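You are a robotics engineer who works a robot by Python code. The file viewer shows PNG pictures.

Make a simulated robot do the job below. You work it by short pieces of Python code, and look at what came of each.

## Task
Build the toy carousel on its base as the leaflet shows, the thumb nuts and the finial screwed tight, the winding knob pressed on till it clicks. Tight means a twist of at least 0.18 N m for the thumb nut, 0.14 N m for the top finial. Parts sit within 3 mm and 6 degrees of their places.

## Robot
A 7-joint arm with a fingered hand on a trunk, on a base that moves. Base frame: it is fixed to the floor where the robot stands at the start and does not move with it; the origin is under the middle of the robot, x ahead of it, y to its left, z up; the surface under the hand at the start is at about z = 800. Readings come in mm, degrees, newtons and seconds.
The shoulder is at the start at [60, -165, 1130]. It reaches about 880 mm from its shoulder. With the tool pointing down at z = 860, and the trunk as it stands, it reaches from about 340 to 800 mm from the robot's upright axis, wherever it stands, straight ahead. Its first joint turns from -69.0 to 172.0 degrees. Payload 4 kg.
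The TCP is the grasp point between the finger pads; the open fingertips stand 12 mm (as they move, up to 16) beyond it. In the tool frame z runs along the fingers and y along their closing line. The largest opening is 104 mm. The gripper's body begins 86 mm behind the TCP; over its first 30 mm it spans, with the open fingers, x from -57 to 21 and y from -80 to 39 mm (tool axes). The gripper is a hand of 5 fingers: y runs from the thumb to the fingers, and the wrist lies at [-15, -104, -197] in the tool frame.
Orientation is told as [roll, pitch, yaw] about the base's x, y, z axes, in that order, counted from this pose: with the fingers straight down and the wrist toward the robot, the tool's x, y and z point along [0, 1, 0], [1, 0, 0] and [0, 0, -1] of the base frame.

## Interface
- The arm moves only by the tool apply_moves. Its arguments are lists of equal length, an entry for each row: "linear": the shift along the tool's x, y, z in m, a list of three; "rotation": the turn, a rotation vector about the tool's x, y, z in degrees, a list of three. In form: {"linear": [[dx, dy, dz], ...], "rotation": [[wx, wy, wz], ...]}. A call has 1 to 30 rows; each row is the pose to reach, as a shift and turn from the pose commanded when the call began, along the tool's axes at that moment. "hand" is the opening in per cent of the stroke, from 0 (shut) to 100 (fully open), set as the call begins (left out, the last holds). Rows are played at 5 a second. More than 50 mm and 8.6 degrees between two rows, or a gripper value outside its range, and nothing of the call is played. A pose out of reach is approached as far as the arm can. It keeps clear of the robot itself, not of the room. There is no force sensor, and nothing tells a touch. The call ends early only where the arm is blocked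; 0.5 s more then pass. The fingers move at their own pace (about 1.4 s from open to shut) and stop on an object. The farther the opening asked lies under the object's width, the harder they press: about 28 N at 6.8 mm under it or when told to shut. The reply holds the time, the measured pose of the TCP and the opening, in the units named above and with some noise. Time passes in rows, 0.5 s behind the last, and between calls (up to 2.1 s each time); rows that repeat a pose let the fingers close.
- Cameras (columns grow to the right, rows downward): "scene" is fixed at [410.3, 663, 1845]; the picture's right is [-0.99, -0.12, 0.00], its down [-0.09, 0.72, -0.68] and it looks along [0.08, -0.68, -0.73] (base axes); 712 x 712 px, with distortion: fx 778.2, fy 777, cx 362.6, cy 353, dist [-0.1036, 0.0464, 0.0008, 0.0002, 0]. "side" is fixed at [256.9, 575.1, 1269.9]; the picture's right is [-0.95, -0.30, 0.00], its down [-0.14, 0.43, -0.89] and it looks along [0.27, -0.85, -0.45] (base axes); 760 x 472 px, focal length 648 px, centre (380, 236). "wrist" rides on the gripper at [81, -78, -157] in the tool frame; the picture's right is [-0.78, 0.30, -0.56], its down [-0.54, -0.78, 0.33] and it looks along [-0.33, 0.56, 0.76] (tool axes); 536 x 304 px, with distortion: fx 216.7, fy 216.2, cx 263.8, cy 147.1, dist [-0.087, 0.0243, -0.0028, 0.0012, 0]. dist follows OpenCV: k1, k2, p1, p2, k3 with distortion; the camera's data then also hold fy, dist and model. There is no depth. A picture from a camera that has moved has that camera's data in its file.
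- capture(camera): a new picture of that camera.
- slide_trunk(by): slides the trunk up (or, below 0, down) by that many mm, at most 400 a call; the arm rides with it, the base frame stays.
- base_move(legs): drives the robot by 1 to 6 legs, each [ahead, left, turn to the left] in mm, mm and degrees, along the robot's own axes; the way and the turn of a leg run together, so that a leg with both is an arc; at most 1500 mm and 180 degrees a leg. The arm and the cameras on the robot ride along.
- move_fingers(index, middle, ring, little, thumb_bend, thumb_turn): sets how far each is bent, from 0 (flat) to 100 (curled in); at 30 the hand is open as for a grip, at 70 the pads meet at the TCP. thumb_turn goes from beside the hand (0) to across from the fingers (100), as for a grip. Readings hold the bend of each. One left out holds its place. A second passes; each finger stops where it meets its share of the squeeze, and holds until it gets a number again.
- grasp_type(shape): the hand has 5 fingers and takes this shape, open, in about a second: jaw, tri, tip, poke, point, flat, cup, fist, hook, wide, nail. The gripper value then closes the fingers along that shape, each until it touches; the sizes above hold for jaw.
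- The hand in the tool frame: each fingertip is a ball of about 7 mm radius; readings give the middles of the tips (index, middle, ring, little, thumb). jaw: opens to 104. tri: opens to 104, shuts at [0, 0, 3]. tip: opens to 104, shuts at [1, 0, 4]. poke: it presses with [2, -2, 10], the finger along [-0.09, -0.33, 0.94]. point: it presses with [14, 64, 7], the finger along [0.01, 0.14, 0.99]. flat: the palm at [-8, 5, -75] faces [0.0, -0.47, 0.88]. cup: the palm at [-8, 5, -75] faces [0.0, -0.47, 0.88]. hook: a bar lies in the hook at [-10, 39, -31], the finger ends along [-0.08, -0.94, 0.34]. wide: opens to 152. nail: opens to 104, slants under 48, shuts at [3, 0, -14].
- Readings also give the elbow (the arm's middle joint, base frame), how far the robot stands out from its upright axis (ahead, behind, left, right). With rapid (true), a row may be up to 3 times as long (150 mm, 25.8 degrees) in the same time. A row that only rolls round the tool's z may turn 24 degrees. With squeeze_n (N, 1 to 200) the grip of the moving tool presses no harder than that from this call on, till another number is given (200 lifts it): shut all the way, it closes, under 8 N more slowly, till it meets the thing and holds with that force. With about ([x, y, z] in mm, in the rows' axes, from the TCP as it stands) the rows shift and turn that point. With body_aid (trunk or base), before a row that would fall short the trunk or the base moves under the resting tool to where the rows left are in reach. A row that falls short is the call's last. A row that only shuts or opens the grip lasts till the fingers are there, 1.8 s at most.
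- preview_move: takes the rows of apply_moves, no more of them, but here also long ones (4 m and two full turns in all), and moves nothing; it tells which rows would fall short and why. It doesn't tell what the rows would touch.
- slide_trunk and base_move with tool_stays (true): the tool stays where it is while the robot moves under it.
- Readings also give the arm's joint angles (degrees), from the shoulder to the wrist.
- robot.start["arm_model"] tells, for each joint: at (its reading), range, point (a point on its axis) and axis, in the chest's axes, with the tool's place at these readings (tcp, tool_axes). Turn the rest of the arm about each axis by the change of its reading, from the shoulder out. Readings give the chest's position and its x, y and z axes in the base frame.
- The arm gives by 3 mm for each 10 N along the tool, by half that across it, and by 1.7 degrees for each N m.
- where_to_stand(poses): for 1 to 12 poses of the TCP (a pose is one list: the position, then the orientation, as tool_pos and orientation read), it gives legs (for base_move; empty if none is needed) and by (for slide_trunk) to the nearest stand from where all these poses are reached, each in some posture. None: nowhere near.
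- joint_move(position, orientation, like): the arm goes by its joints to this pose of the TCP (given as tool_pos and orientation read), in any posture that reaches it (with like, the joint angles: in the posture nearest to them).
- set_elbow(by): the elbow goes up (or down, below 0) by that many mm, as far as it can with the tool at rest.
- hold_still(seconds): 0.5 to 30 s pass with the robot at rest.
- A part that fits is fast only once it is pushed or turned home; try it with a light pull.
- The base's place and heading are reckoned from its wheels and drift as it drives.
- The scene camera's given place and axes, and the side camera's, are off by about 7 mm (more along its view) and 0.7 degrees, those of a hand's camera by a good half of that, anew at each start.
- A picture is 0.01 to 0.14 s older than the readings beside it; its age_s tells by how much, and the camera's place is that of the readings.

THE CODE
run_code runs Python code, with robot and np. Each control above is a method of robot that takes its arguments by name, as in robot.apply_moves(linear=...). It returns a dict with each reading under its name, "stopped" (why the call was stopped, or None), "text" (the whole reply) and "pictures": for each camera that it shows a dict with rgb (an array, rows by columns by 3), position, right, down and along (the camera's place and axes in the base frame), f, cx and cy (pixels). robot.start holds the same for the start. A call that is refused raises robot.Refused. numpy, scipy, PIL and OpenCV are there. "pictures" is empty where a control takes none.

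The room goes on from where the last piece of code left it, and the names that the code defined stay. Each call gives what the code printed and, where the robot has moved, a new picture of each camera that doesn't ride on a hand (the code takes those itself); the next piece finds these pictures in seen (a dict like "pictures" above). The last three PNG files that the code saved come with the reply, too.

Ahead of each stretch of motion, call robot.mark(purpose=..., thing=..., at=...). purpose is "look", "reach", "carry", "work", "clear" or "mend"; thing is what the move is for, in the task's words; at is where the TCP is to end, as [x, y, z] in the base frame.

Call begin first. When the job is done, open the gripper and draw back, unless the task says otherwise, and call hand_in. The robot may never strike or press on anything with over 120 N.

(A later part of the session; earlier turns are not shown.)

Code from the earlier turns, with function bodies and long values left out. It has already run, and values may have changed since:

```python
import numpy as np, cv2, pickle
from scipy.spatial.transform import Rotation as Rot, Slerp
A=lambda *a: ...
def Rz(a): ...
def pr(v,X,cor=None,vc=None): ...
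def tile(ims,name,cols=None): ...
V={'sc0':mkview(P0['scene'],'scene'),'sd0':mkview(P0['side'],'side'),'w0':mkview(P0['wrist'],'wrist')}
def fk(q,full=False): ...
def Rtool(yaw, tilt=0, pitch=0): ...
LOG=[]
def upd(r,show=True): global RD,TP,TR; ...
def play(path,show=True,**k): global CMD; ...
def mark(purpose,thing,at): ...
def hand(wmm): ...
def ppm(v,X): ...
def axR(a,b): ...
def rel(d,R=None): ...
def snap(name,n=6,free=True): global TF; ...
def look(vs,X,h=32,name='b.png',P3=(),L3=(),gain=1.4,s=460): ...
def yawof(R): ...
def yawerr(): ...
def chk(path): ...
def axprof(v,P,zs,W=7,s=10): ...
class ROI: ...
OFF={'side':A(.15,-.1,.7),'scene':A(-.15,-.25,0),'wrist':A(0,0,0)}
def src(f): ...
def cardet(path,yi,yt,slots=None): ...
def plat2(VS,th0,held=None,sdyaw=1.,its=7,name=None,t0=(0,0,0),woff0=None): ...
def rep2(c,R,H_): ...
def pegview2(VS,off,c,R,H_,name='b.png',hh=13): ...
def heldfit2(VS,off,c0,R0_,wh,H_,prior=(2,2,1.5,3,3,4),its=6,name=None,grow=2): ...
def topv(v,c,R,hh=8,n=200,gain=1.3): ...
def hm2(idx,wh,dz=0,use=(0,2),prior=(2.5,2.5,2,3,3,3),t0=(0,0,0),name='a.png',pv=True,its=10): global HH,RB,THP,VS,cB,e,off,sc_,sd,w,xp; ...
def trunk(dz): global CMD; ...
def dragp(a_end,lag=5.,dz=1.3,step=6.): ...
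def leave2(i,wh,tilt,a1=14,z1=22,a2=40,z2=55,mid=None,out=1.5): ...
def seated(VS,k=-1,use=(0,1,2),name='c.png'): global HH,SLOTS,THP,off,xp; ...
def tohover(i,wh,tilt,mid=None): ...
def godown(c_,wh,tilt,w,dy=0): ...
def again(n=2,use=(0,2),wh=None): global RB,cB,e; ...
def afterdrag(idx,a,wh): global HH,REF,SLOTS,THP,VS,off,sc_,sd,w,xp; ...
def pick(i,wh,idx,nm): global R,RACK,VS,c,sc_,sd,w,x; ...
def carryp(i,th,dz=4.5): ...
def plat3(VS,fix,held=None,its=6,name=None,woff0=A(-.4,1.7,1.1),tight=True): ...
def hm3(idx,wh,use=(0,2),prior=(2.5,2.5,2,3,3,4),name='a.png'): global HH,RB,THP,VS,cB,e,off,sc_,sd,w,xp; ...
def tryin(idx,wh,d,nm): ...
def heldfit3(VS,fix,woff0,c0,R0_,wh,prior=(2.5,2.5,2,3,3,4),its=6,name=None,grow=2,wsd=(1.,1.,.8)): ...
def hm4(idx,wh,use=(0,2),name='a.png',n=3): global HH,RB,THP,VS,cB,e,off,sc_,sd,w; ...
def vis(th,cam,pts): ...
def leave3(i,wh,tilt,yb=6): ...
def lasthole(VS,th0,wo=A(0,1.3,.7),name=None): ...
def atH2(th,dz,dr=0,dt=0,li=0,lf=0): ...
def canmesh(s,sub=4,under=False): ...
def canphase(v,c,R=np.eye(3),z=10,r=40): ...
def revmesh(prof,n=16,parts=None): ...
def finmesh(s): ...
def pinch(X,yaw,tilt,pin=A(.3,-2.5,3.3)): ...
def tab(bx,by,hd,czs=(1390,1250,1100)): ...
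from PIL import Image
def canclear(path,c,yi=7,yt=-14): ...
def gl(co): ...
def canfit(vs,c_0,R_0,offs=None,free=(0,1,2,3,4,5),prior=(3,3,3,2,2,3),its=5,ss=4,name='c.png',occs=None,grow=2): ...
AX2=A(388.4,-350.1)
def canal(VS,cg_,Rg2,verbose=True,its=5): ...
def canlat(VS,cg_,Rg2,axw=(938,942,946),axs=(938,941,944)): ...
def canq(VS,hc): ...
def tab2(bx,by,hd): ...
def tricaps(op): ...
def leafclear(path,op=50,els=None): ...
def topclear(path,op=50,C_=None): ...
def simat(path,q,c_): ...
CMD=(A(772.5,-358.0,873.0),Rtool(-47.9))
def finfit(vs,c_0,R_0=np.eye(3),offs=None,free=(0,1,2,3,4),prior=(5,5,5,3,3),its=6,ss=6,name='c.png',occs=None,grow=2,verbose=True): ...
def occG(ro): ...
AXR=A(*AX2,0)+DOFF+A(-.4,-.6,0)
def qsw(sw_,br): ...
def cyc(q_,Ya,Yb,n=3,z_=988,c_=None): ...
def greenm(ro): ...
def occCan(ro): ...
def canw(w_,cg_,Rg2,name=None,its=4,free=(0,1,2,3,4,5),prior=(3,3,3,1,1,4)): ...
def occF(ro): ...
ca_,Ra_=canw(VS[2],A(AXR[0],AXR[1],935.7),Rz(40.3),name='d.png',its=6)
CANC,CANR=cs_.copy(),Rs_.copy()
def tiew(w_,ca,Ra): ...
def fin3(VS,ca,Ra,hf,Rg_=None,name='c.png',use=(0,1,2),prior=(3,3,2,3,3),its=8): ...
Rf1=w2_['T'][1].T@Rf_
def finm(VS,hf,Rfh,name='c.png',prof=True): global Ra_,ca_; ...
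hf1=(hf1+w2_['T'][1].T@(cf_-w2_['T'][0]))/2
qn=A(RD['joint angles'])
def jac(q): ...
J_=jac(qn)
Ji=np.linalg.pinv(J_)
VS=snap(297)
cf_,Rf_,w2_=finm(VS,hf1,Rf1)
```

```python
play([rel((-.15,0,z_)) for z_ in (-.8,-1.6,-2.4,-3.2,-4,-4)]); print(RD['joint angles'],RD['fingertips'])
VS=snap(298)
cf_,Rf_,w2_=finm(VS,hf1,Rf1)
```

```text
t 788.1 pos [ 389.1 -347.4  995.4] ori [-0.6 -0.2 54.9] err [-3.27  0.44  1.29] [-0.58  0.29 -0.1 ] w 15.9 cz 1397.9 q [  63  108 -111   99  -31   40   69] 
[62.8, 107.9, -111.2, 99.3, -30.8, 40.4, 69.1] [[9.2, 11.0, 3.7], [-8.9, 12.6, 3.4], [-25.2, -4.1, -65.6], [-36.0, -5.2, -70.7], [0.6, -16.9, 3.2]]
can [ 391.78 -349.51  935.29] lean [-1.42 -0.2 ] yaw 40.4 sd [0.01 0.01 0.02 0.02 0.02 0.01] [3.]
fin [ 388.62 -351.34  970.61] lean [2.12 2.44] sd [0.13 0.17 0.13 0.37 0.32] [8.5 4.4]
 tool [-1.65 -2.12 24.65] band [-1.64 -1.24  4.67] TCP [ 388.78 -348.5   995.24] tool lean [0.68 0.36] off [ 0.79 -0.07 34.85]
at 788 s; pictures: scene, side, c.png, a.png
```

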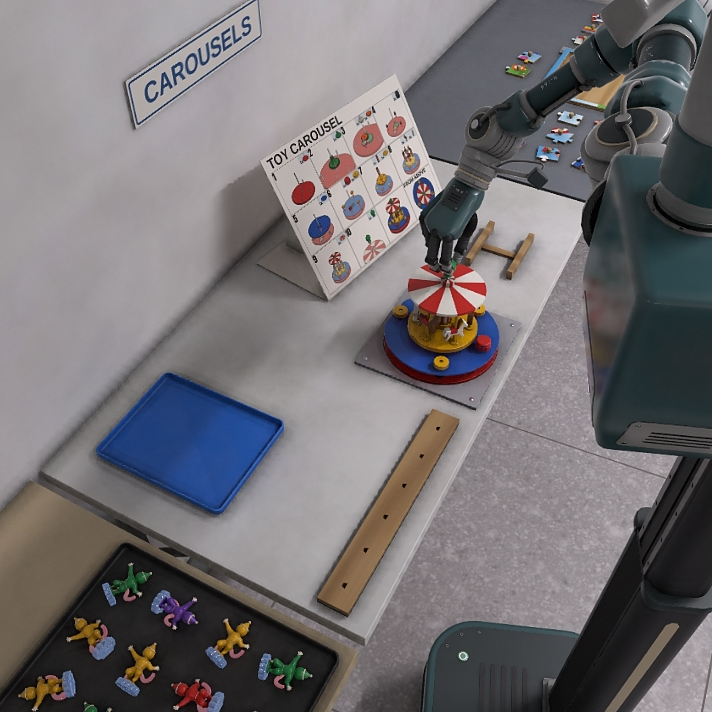

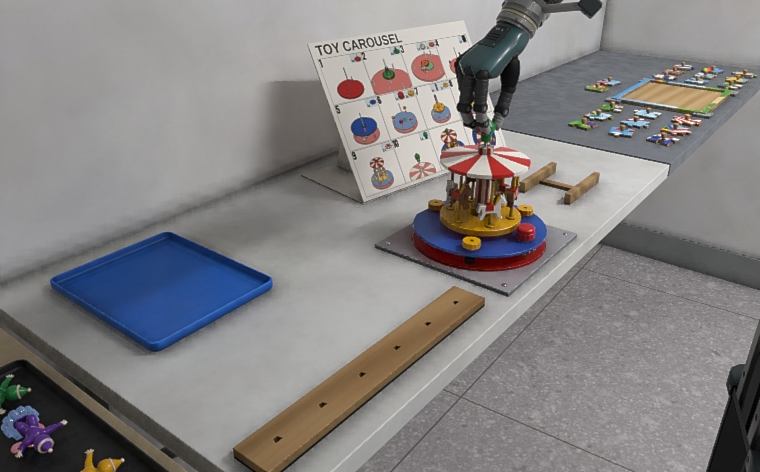

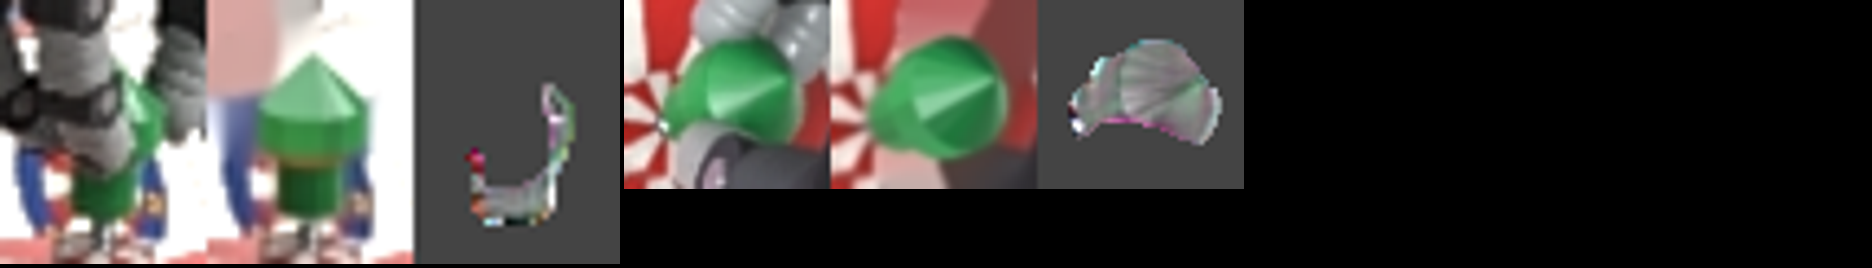

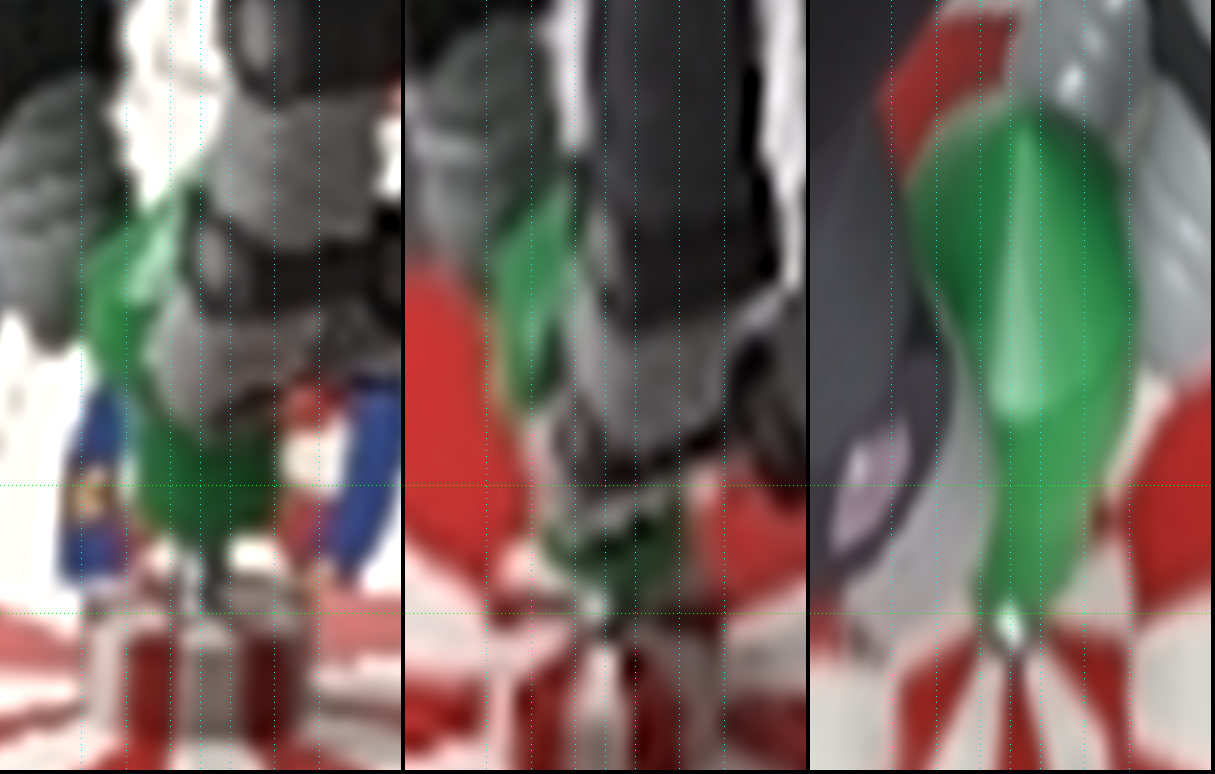

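```python
w8=V['w288']; c8,R8=canfit([w8],A(388.82,-350.61,934.93),axR(-.68,0)@Rz(40.4),its=4,name=None)
w8t=tiew(w8,c8,R8)
I_,xs2,e_=axprof(w8t,CANC[:2],np.arange(980,950,-.04),W=14,s=25); I_=np.clip(I_*1.3,0,255).astype(np.uint8).copy()
for z_ in range(955,980,5): I_[int((980-z_)*25),::4]=(0,255,0)
I_[::6,[275,350,425]]=(0,255,255)
I2,_,_=axprof(V['sd289'],CANC[:2]+OFF['side'][:2],np.arange(980,950,-.04)+.7,W=14,s=25); I2=np.clip(I2*1.1,0,255).astype(np.uint8).copy()
for z_ in range(955,980,5): I2[int((980-z_)*25),::4]=(0,255,0)
tile([Image.fromarray(I_),Image.fromarray(I2)],'a.png',2)
```

```text
can [ 389.02 -350.61  934.9 ] lean [0.01 0.58] yaw 40.4 sd [0.07 0.05 0.03 0.03 0.03 0.06] [5.8]
at 788 s; pictures: a.png
```

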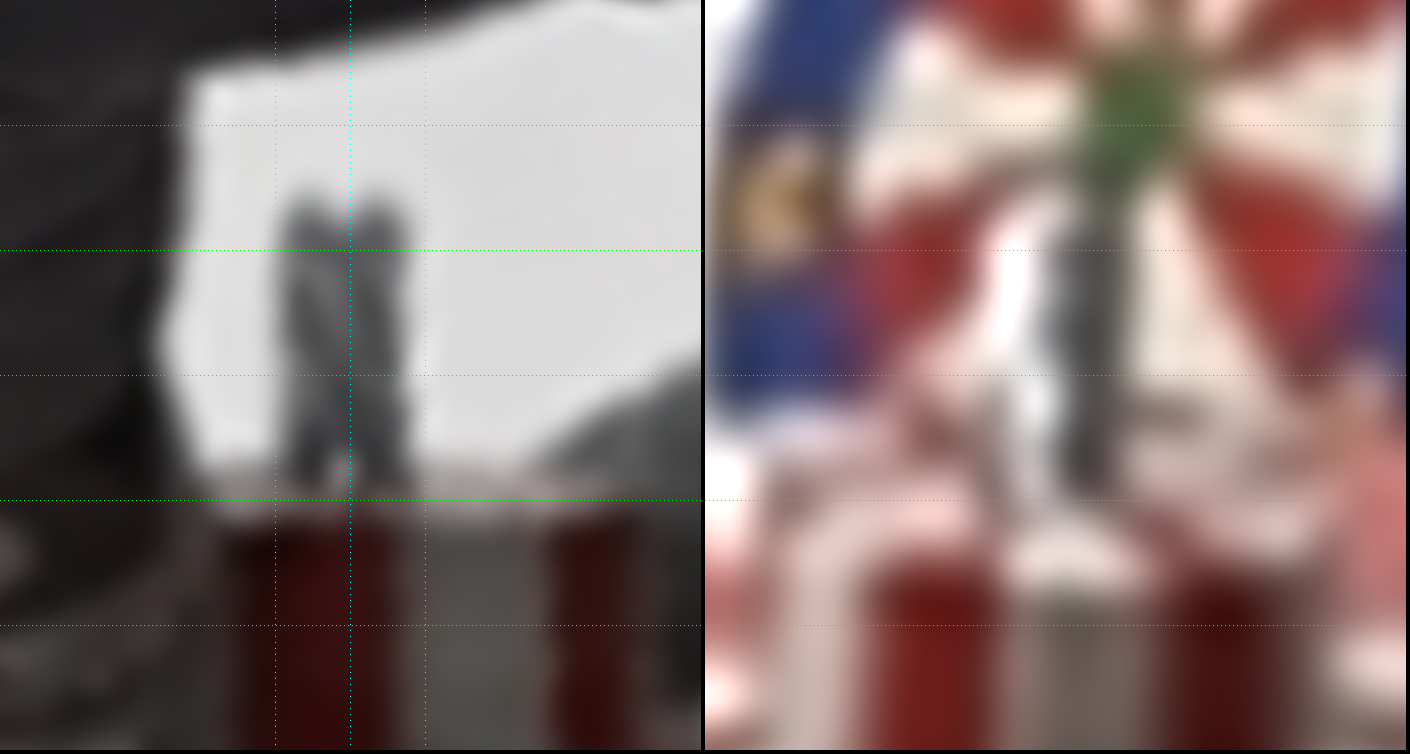

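```python
play([rel((-.5,-.4,-.3)),rel((-.9,-.7,-.8)),rel((-.9,-.7,-1.5)),rel((-.9,-.7,-2.5)),rel((-.9,-.7,-2.5))]); print(RD['joint angles'],RD['fingertips'])
VS=snap(299)
hf2=w2_['T'][1].T@(cf_-w2_['T'][0])
cf_,Rf_,w2_=finm(VS,hf2,Rf1)
```

```text
t 789.2 pos [ 389.8 -346.8  992.8] ori [-0.5 -0.2 54.9] err [-1.67  1.74  1.19] [-0.52  0.38 -0.1 ] w 15.2 cz 1397.9 q [  63  108 -112   99  -30   40   68] 
[63.0, 107.5, -111.8, 98.8, -30.2, 40.3, 68.4] [[8.8, 11.2, 4.0], [-7.4, 12.7, 2.5], [-25.2, -4.1, -65.6], [-36.0, -5.2, -70.7], [-0.1, -16.5, 2.5]]
can [ 391.45 -349.62  935.17] lean [-0.75 -0.04] yaw 40.3 sd [0.01 0.01 0.02 0.02 0.01 0.01] [3.]
fin [ 388.42 -351.37  967.95] lean [1.02 1.05] sd [0.16 0.16 0.16 0.36 0.32] [6.6 4.1]
 tool [-1.82 -1.3  24.96] band [-1.92 -0.85  4.97] TCP [ 387.69 -349.19  992.91] tool lean [0.05 0.14] off [ 0.59 -0.1  32.2 ]
at 789 s; pictures: scene, side, c.png, a.png
```

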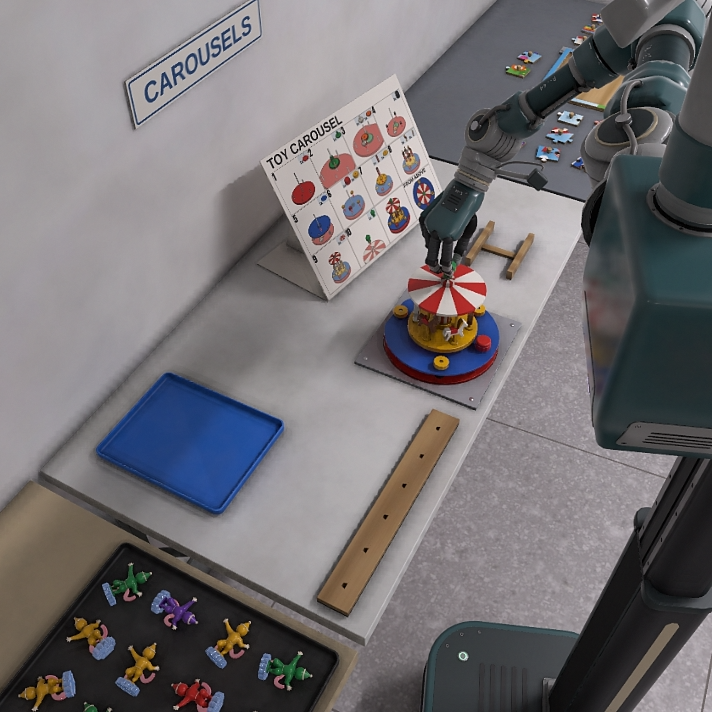

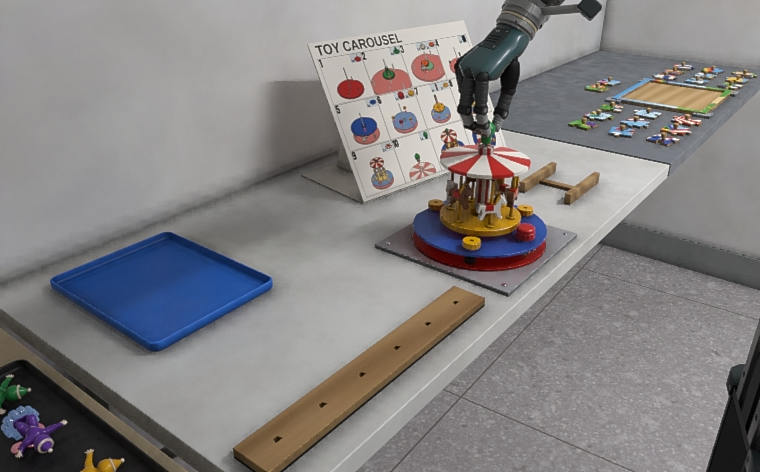

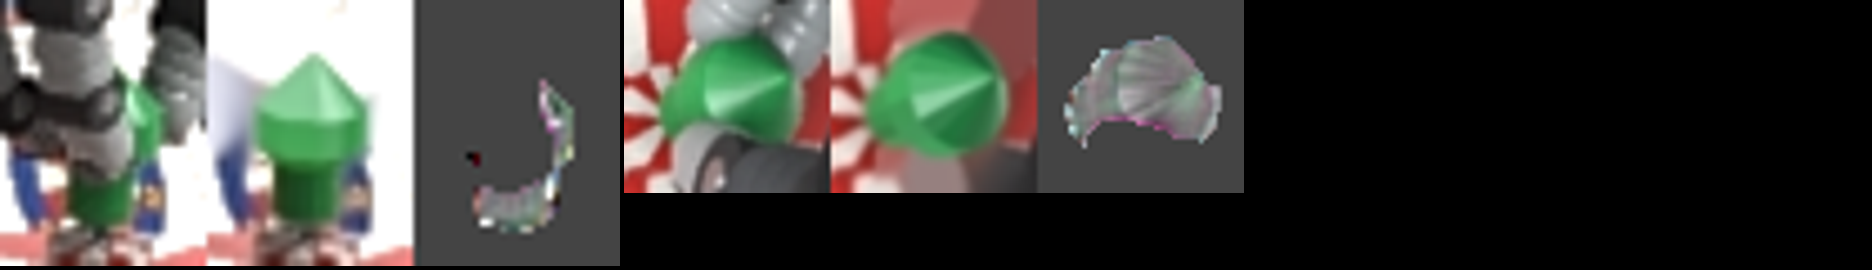

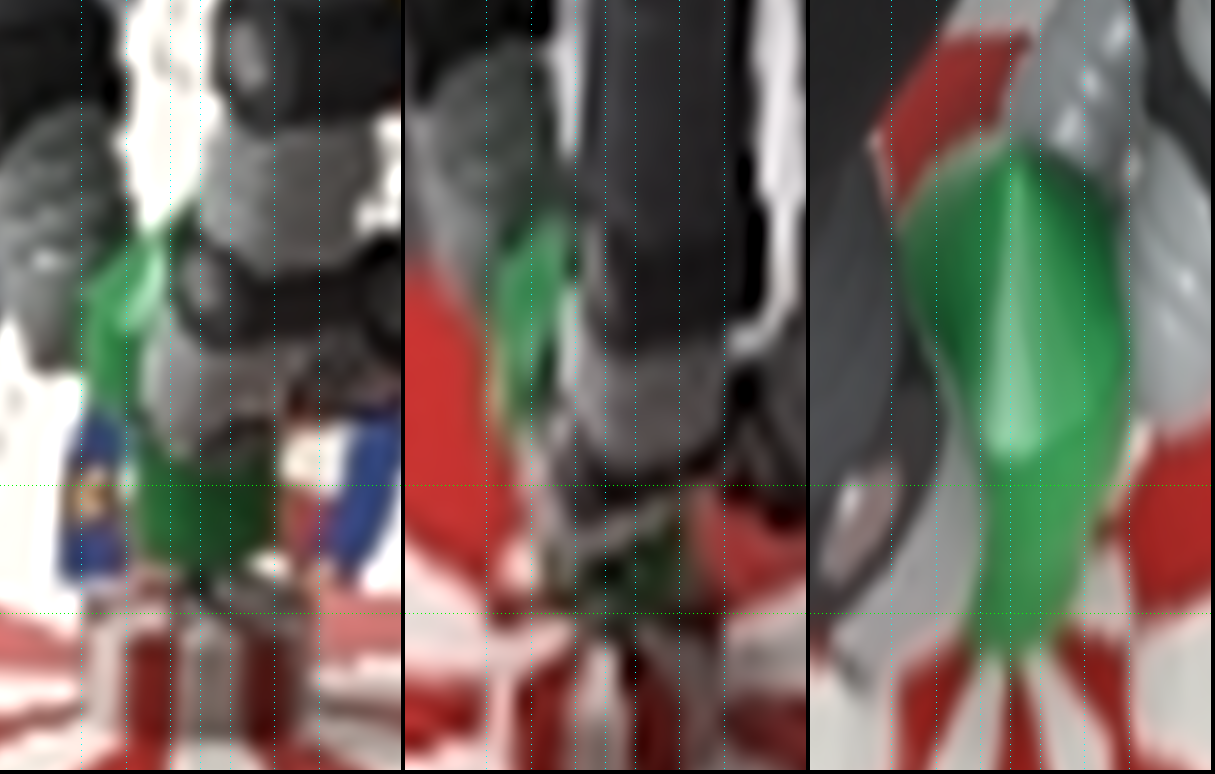

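```python
play([rel((-.2,-.15,z_)) for z_ in (-.8,-1.6,-2.4,-3,-3)]); print(RD['joint angles'],RD['fingertips'])
VS=snap(300)
hf2=w2_['T'][1].T@(cf_-w2_['T'][0])
cf_,Rf_,w2_=finm(VS,hf2,Rf1)
```

```text
t 790.3 pos [ 388.5 -349.3  991. ] ori [-0.6 -0.3 54.9] err [-2.77 -0.61  2.39] [-0.5   0.24 -0.1 ] w 15.1 cz 1398.5 q [  63  107 -112   98  -30   40   68] 
[63.1, 107.3, -112.1, 98.5, -29.7, 40.3, 67.9] [[8.8, 11.2, 4.0], [-7.4, 12.7, 2.5], [-25.2, -4.1, -65.6], [-36.0, -5.2, -70.7], [-0.1, -16.5, 2.5]]
can [ 390.98 -349.86  934.66] lean [-0.31  0.04] yaw 40.5 sd [0.01 0.01 0.02 0.01 0.02 0.01] [3.]
fin [ 387.84 -351.6   966.82] lean [0.5  0.49] sd [0.16 0.1  0.17 0.36 0.24] [6. 4.]
 tool [-1.44 -1.51 24.07] band [-1.61 -1.18  4.08] TCP [ 387.34 -349.54  990.88] tool lean [-0.45  0.01] off [ 0.01 -0.33 31.06]
at 790 s; pictures: scene, side, c.png, a.png
```

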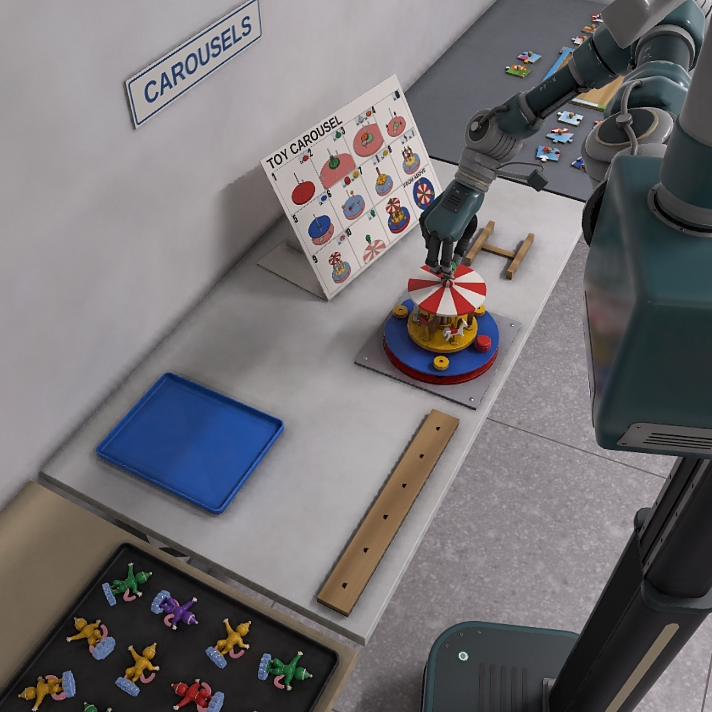

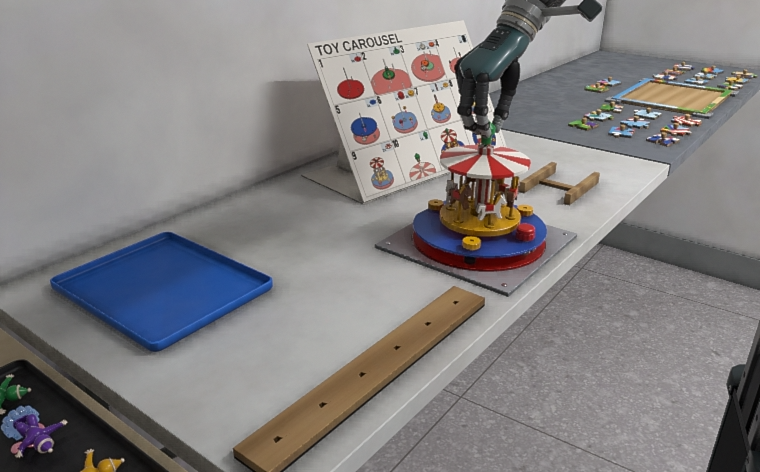

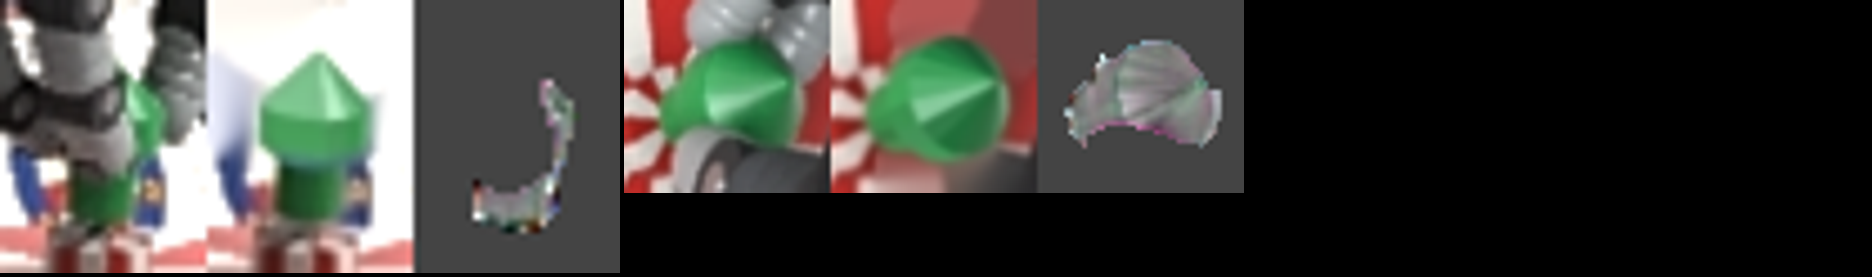

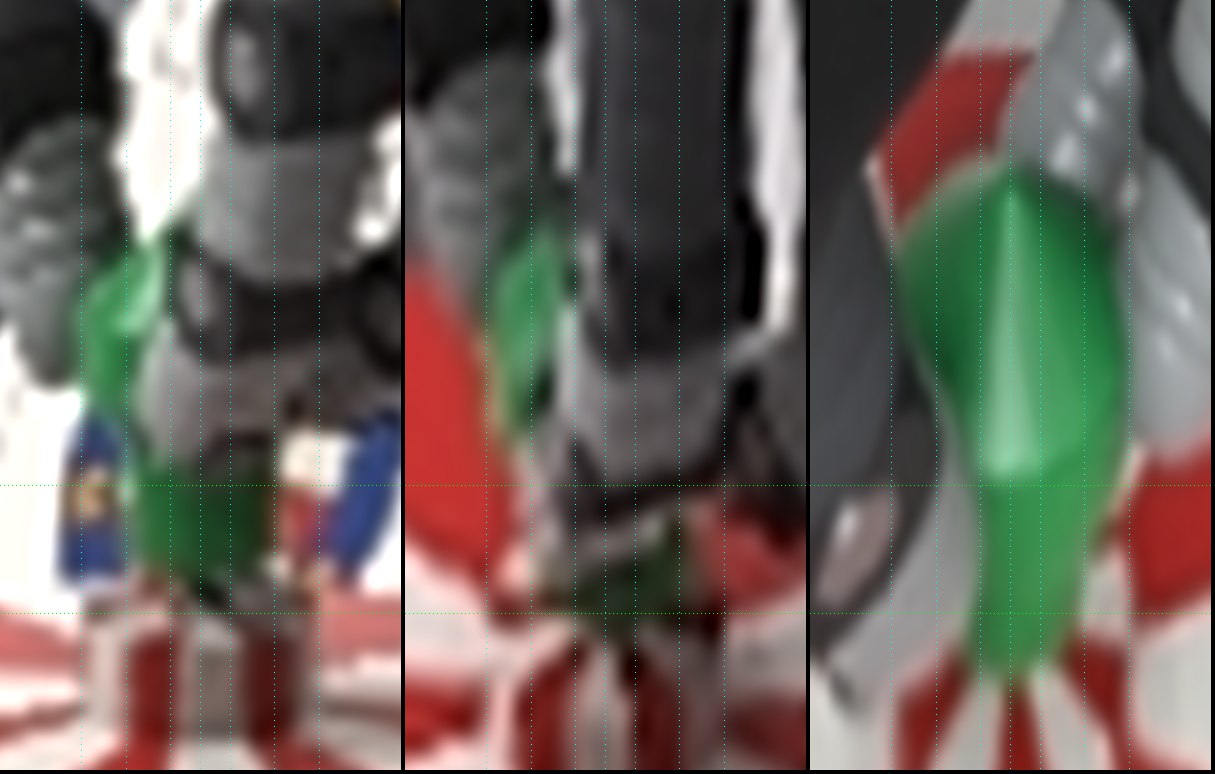

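```python
mark('work','top finial',A(AXR[0],AXR[1],985))
hb=A(-1.55,-1.3,4.)           # band centre in the tool frame
PV=CMD[0]+CMD[1]@hb; print(PV)
def spose(y_,z_,e_=(0,0),hb_=None):
    R_=Rtool(y_); return (A(PV[0]-e_[0],PV[1]-e_[1],z_)-R_@(hb if hb_ is None else hb_),R_)
AXF=CANC+A(.15,-.05,0); TRK=[]
def track(n_,side=True,name=None):
    global ca_,Ra_,VS,cf_,Rf_,w2_
    VS=snap(n_); ca_,Ra_=canw(VS[2],ca_,Ra_,its=4); w2=tiew(VS[2],ca_,Ra_); T_=w2['T']
    # where the axle at band height lies in the tool frame, and the arm's error there
    X_=A(AXF[0],AXF[1],T_[0][2]-4); xt=T_[1].T@(X_-T_[0]); P_=CMD[0]+CMD[1]@xt; e_=PV[:2]-P_[:2]
    c_,R_=finfit([w2],A(AXF[0],AXF[1],cf_[2]),prior=(.5,.5,1.5,1.5,1.5),its=6,occs=[occF],name=name,grow=1,verbose=False); cf_,Rf_,w2_=c_,R_,w2
    f_=RD['fingertips']; y_=yawof(CMD[1]); TRK.append((n_,y_,*e_,T_[0][2]-CMD[0][2],c_[2]))
    print('  yaw %.0f axle in tool'%y_,np.round(xt[:2],2),'err',np.round(e_,2),'dz',round(T_[0][2]-CMD[0][2],2),'fin',np.round(c_-A(*AXF[:2],0),2),'lean',np.round(np.degrees(R_[:2,2]),1),'TCPz',round(T_[0][2],1),f_[0],f_[1],f_[4])
    return xt,e_
z0_=PV[2]
path=[spose(49,z0_),spose(35,z0_),spose(20,z0_),spose(5,z0_-.1)]; chk(path); play(path)
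track(301,name='c.png')
look(VS[:2],A(*AX2,975),h=40,s=500,name='b.png')
```

```text
[ 391.86 -350.61  984.6 ]
t 791.5 pos [ 389.3 -347.7  991.7] ori [-0.3  0.1  4.8] err [-3.72  1.25  3.2 ] [-0.31  0.07 -0.2 ] w 14.9 cz 1401.7 q [  62  114 -118  114  -14    0   89] 
can [ 390.86 -350.4   934.89] lean [-0.26  0.33] yaw 40.4 sd [0.01 0.01 0.02 0.02 0.02 0.01] [3.2]
  yaw 5 axle in tool [-1.89 -1.03] err [-0.3   0.32] dz 2.19 fin [ -0.11   0.06 967.16] lean [-1.1 -0.7] TCPz 990.7 [9.0, 10.2, 3.6] [-9.2, 13.1, 3.3] [-0.1, -16.5, 2.5]
at 792 s; pictures: scene, side, c.png, b.png
```

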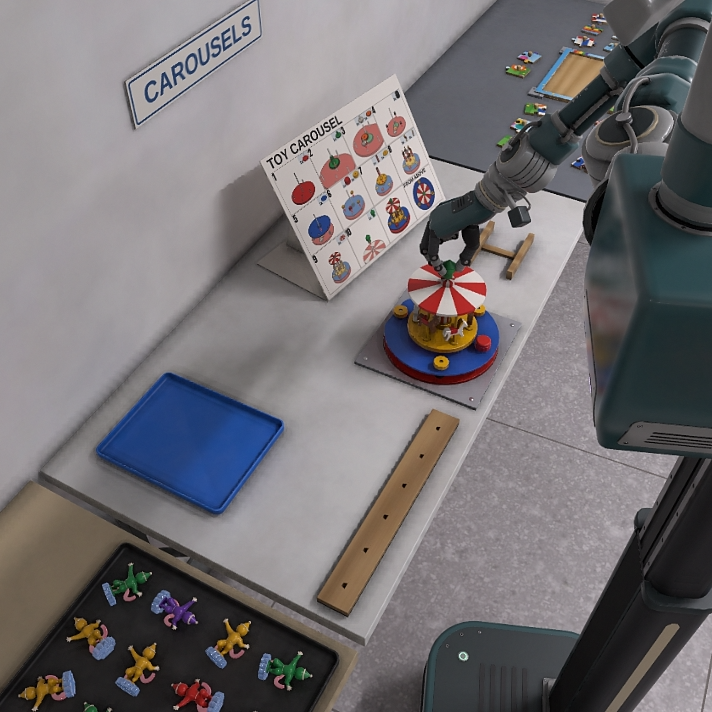

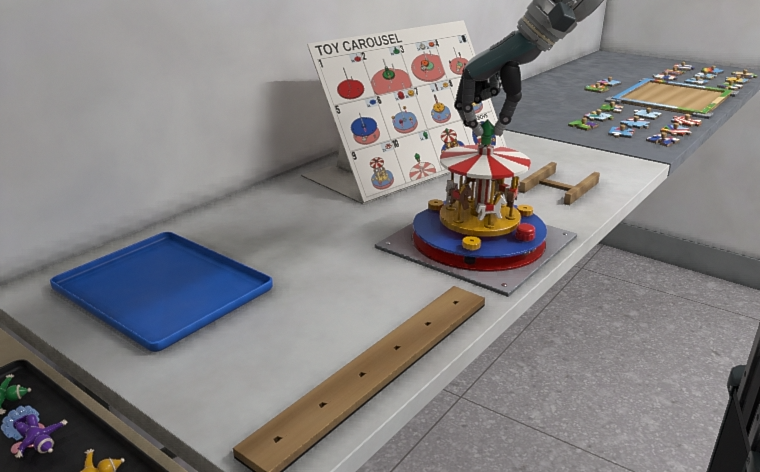

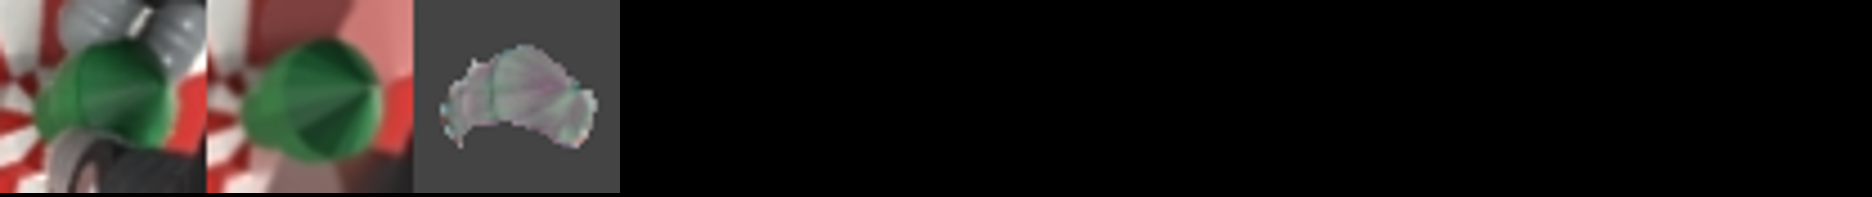

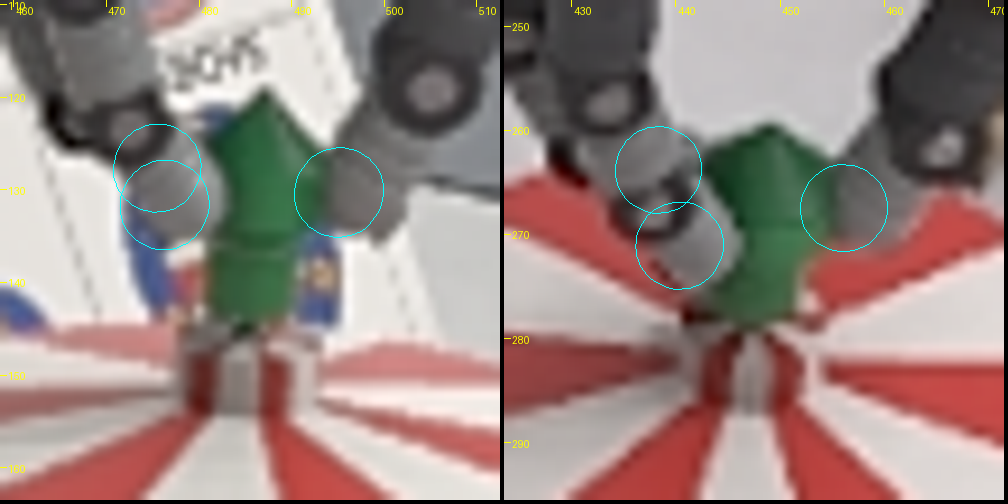

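```python
path=[spose(-12,z0_-.15,(-.2,.2)),spose(-29,z0_-.2,(-.3,.3)),spose(-45,z0_-.25,(-.3,.3))]; chk(path); play(path)
xt_,e_=track(302)
if np.hypot(*(e_-A(-.3,.3)))<1.0:
    path=[spose(-62,z0_-.3,e_),spose(-79,z0_-.35,e_),spose(-95,z0_-.4,e_)]; chk(path); play(path)
    xt_,e_=track(303)
look(VS,A(*AX2,975),h=40,s=500,name='b.png')
```

```text
t 792.5 pos [ 390.3 -348.8  991.4] ori [ -0.1  -0.2 -44.8] err [-3.87  1.93  3.05] [-0.21 -0.07  0.2 ] w 14.2 cz 1399.2 q [  68  111 -124  127    3  -46  112] 
can [ 389.9  -350.67  934.63] lean [-0.28  0.46] yaw 40.4 sd [0.01 0.02 0.03 0.02 0.03 0.01] [4.]
  yaw -45 axle in tool [-2.49 -1.47] err [0.48 0.85] dz 2.49 fin [  0.09  -0.06 965.87] lean [ 0.9 -1.3] TCPz 990.8 [9.0, 10.2, 3.6] [-9.2, 13.1, 3.3] [-0.1, -16.5, 2.5]
t 793.4 pos [ 390.1 -350.8  990.5] ori [  0.1  -0.2 -94.9] err [-2.71  2.09  2.3 ] [-0.21 -0.08  0.1 ] w 14.1 cz 1399.9 q [  72   97 -120  126   32  -81  146] 
can [ 389.1  -350.52  934.74] lean [-0.42  0.03] yaw 40.5 sd [0.01 0.01 0.02 0.02 0.02 0.01] [3.2]
  yaw -95 axle in tool [-2.75 -1.15] err [1.69 0.9 ] dz 2.01 fin [  0.45   0.2  965.8 ] lean [-0.2 -0.8] TCPz 990.2 [9.0, 10.2, 3.6] [-9.2, 13.1, 3.3] [-0.1, -16.5, 2.5]
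at 793 s; pictures: scene, side, b.png
```

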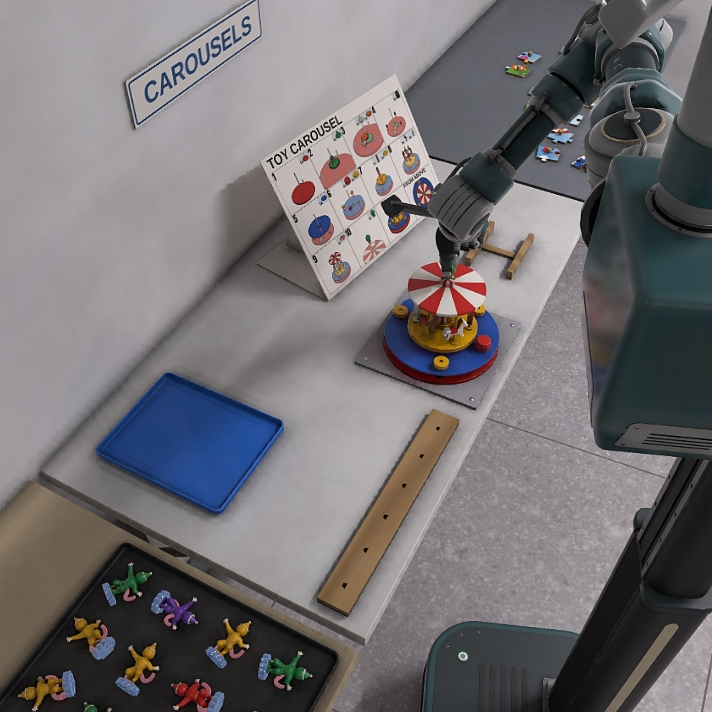

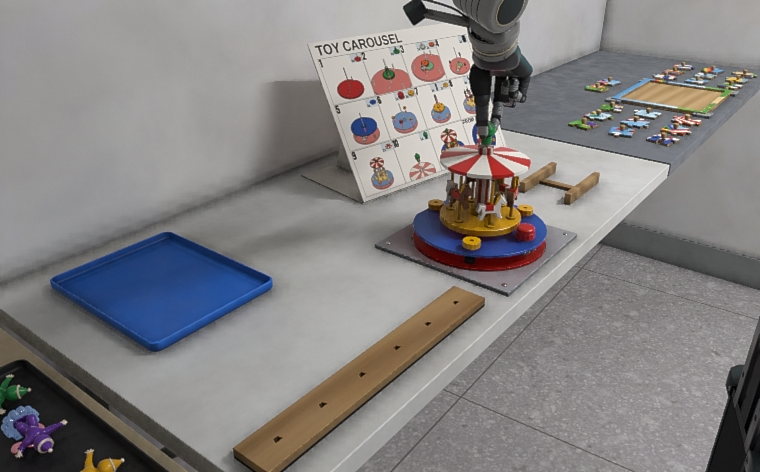

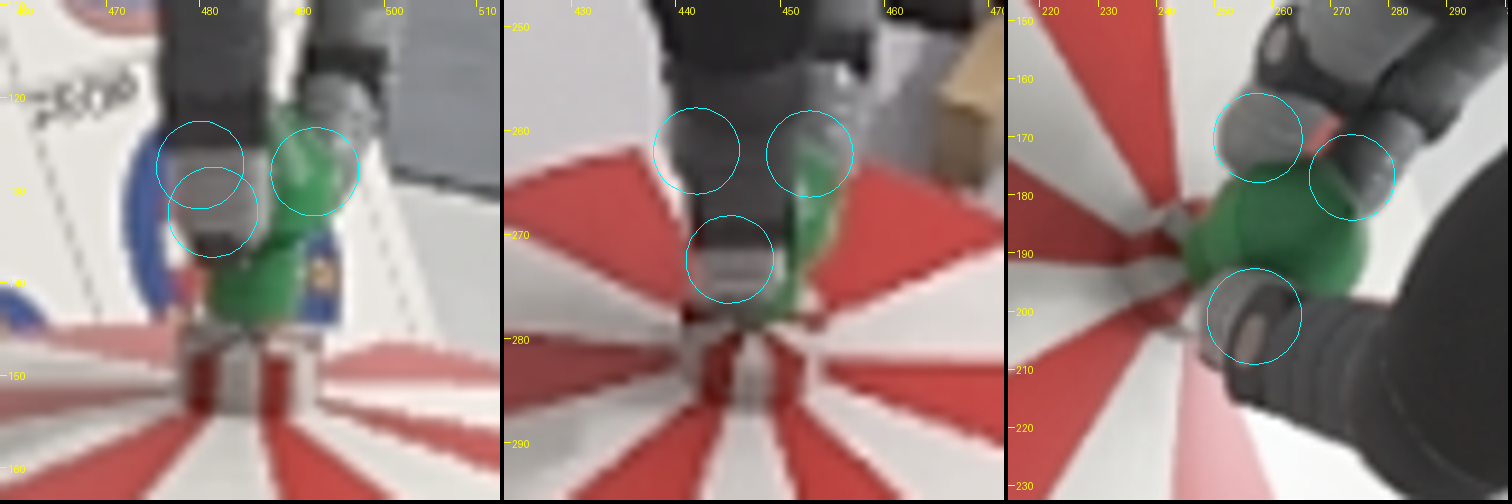

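```python
YA,YB=112,-98
EY=A([-98,-45,5,55,112]); EX=A([[1.75,.9],[.5,.85],[-.3,.3],[0,0],[.3,-.2]])
def ef(y_): return A([np.interp(y_,EY,EX[:,k_]) for k_ in (0,1)])
hb=A(-1.2,-1.2,4.)
def back(zb,op=31,Y1=YA):
    y0=yawof(CMD[1]); n_=int(np.ceil((Y1-y0)/23.5)); zc=(CMD[0]+CMD[1]@hb)[2]
    pth=[CMD]+[spose(y0+(Y1-y0)*i_/n_,zc+(zb-zc)*i_/n_,ef(y0+(Y1-y0)*i_/n_)) for i_ in range(1,n_+1)]
    chk(pth); play(pth,hand=hand(op),show=False); assert not RD['stopped'],RD['text']
def finz(VS,z_,name=None,T_=None):
    vs=[dict(VS[0]),dict(VS[1])]
    for v_ in vs: v_['T']=T_ if T_ is not None else (CMD[0]-(PV-AXF)*A(1,1,0)+A(0,0,1.2),CMD[1])
    c_,R_=finfit(vs,A(AXF[0],AXF[1],z_),offs=[OFF['side'],OFF['scene']],prior=(1,.3,2,1.5,.5),its=6,occs=[occF]*2,name=name,grow=1,verbose=False)
    return c_,R_
back(966.4+19.0)
print(np.round(RD['joint angles']),RD['elbow'],RD['t'])
xt_,e_=track(304)
print(finz(VS,966.3,'c.png')[0],[finz([V['sd%d'%n_],V['sc%d'%n_]],966.5,T_=(V['sd%d'%n_]['cmd'][0]-(PV-AXF)*A(1,1,0)+A(0,0,2.2),V['sd%d'%n_]['cmd'][1]))[0] for n_ in (300,301,302,303)])
for n_ in (303,304): canfit([V['sd%d'%n_],V['sc%d'%n_]],CANC,CANR,offs=[OFF['side'],OFF['scene']],its=3,name=None,ss=5,occs=[lambda ro:(np.hypot(*(np.mgrid[ro.box[1]:ro.box[3],ro.box[0]:ro.box[2]][::-1]-pr(ro.v,CANC+A(0,0,50))[:,None,None]))<38*ppm(ro.v,CANC))]*2)
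look(VS,A(*AX2,975),h=40,s=500,name='b.png')
```

```text
[  65.   95. -106.   89.  -54.   72.   44.] [203.6, -383.6, 1399.9] 796.8
can [ 390.07 -350.07  935.78] lean [-0.59 -0.46] yaw 40.7 sd [0.01 0.01 0.02 0.03 0.02 0.02] [3.6]
  yaw 112 axle in tool [-0.56 -1.5 ] err [0.78 0.31] dz 0.44 fin [  0.51  -0.55 967.86] lean [0.7 0.4] TCPz 989.8 [7.8, 23.5, 3.5] [-8.9, 22.6, 2.5] [-0.2, -22.7, 3.1]
[ 388.08 -351.25  965.41] [array([ 387.53, -351.29,  966.39]), array([ 387.9 , -351.51,  965.54]), array([ 388.19, -351.31,  965.62]), array([ 387.57, -351.4 ,  965.71])]
can [ 387.73 -351.2   935.85] lean [-0.04  0.19] yaw 40.1 sd [0.02 0.03 0.02 0.02 0.02 0.02] [4.6 3.3]
can [ 387.78 -351.21  935.82] lean [-0.09  0.17] yaw 40.2 sd [0.02 0.03 0.02 0.02 0.03 0.03] [5.7 4.6]
at 797 s; pictures: scene, side, c.png, b.png
```

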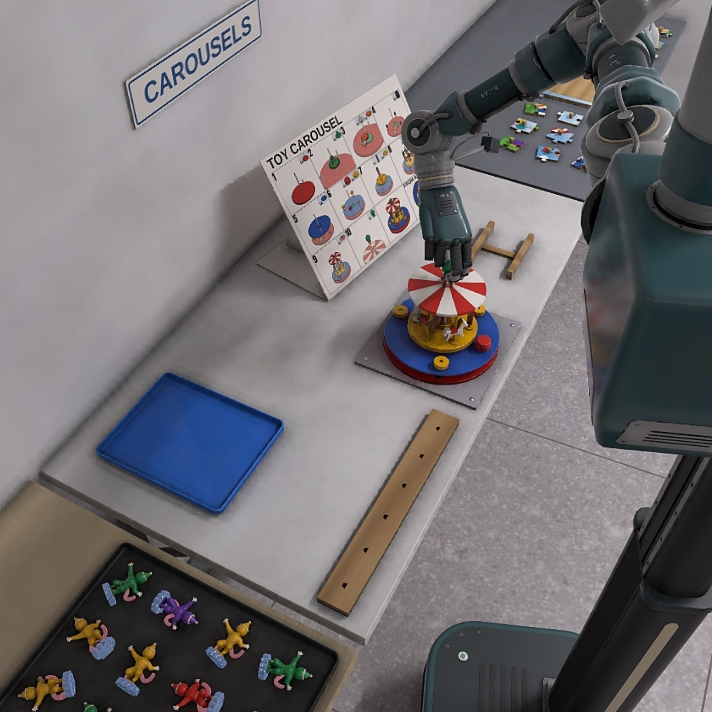

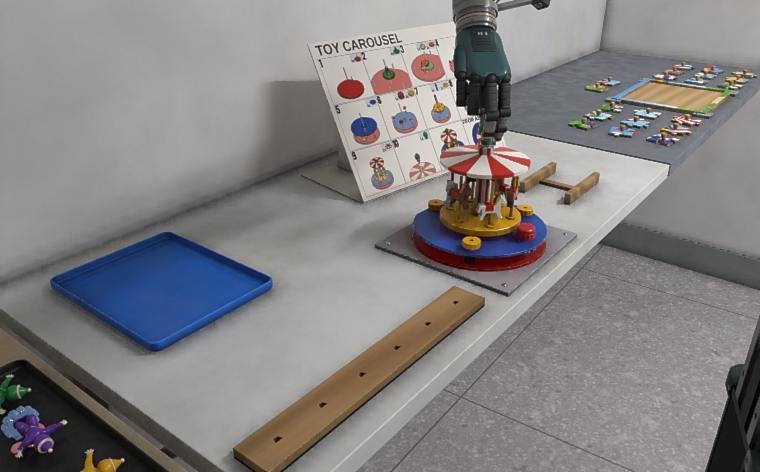

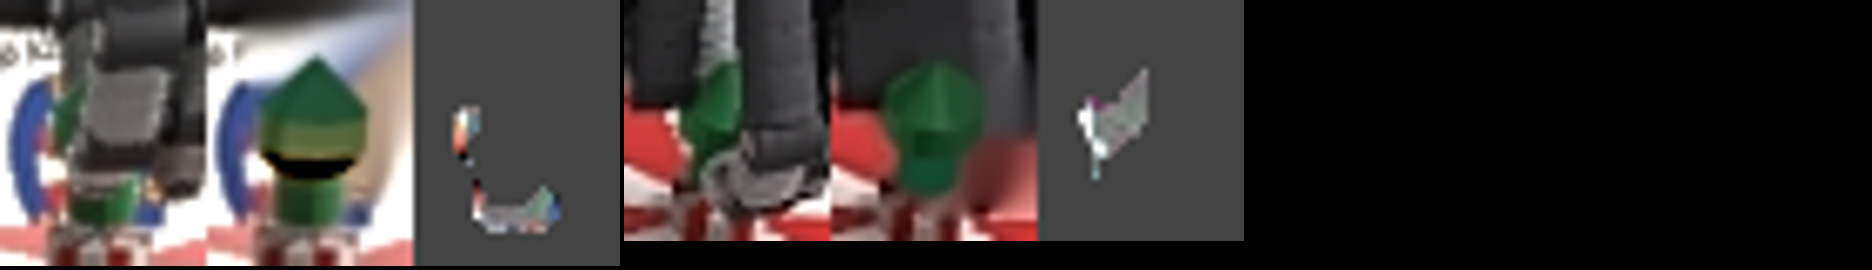

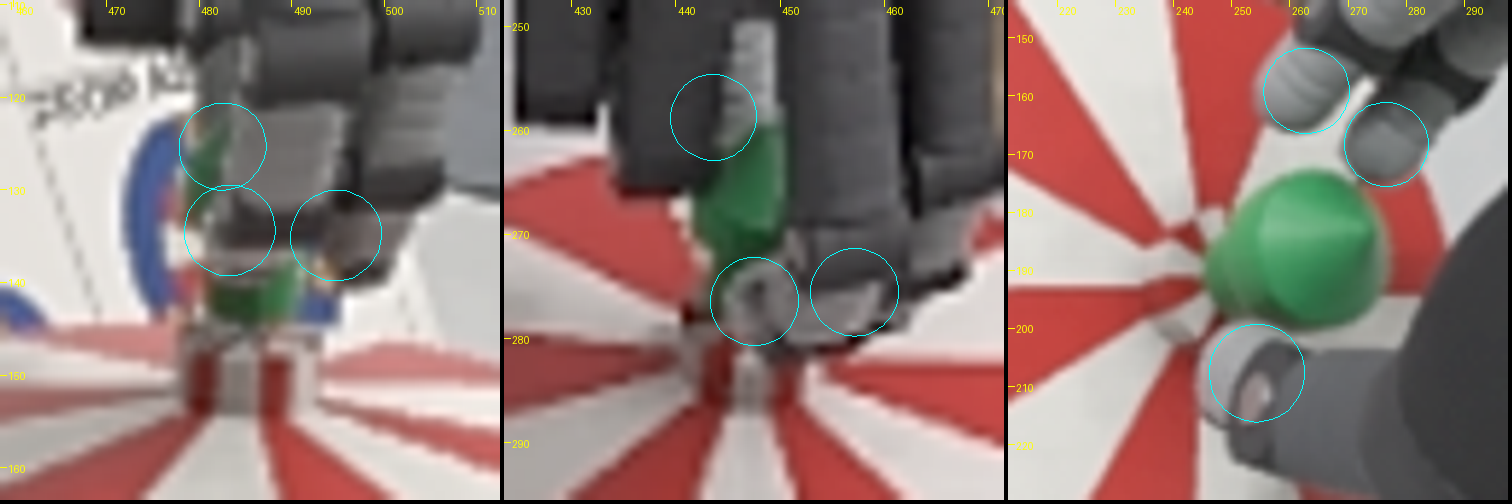

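```python
EX[-1]=(.7,.25); TURNED=150
def stroke(dz=-.9,sq=10,Y1=YB,step=23.5,grip=True):
    global TURNED
    y0=yawof(CMD[1]); n_=int(np.ceil((y0-Y1)/step)); zc=(CMD[0]+CMD[1]@hb)[2]
    pth=([CMD] if grip else [])+[spose(y0+(Y1-y0)*i_/n_,zc+dz*(.3+.7*i_/n_),ef(y0+(Y1-y0)*i_/n_)) for i_ in range(1,n_+1)]
    chk(pth)
    if grip: play(pth[:1],hand=0,squeeze_n=sq,show=False); pth=pth[1:]; print('  grip',RD['grip_width'],[RD['fingertips'][k_] for k_ in (0,1,4)])
    play(pth,show=False); assert not RD['stopped'],RD['text']; TURNED+=y0-Y1
    print('  t',RD['t'],'turned',round(TURNED),'yawerr',round(yawerr(),2),np.round(RD['joint angles']).astype(int))
stroke()
xt_,e_=track(305); fz=finz(VS,965.,'c.png')[0]; print(fz)
look(VS,A(*AX2,975),h=40,s=500,name='b.png')
```

```text
grip 15.1 [[9.8, 13.0, 4.1], [-7.9, 15.4, 3.4], [1.2, -18.8, 3.4]]
  t 801.0 turned 360 yawerr -0.2 [  71   96 -120  126   34  -82  149]
can [ 388.62 -350.45  936.43] lean [-0.66 -0.88] yaw 40.5 sd [0.01 0.01 0.02 0.03 0.03 0.02] [3.6]
  yaw -98 axle in tool [-1.62  0.03] err [2.34 2.06] dz 0.4 fin [  1.14   0.74 967.49] lean [0.2 0.8] TCPz 988.9 [9.8, 13.0, 4.1] [-10.5, 15.4, 3.4] [2.0, -18.7, 2.6]
[ 386.   -351.35  965.82]
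at 801 s; pictures: scene, side, c.png, b.png
```

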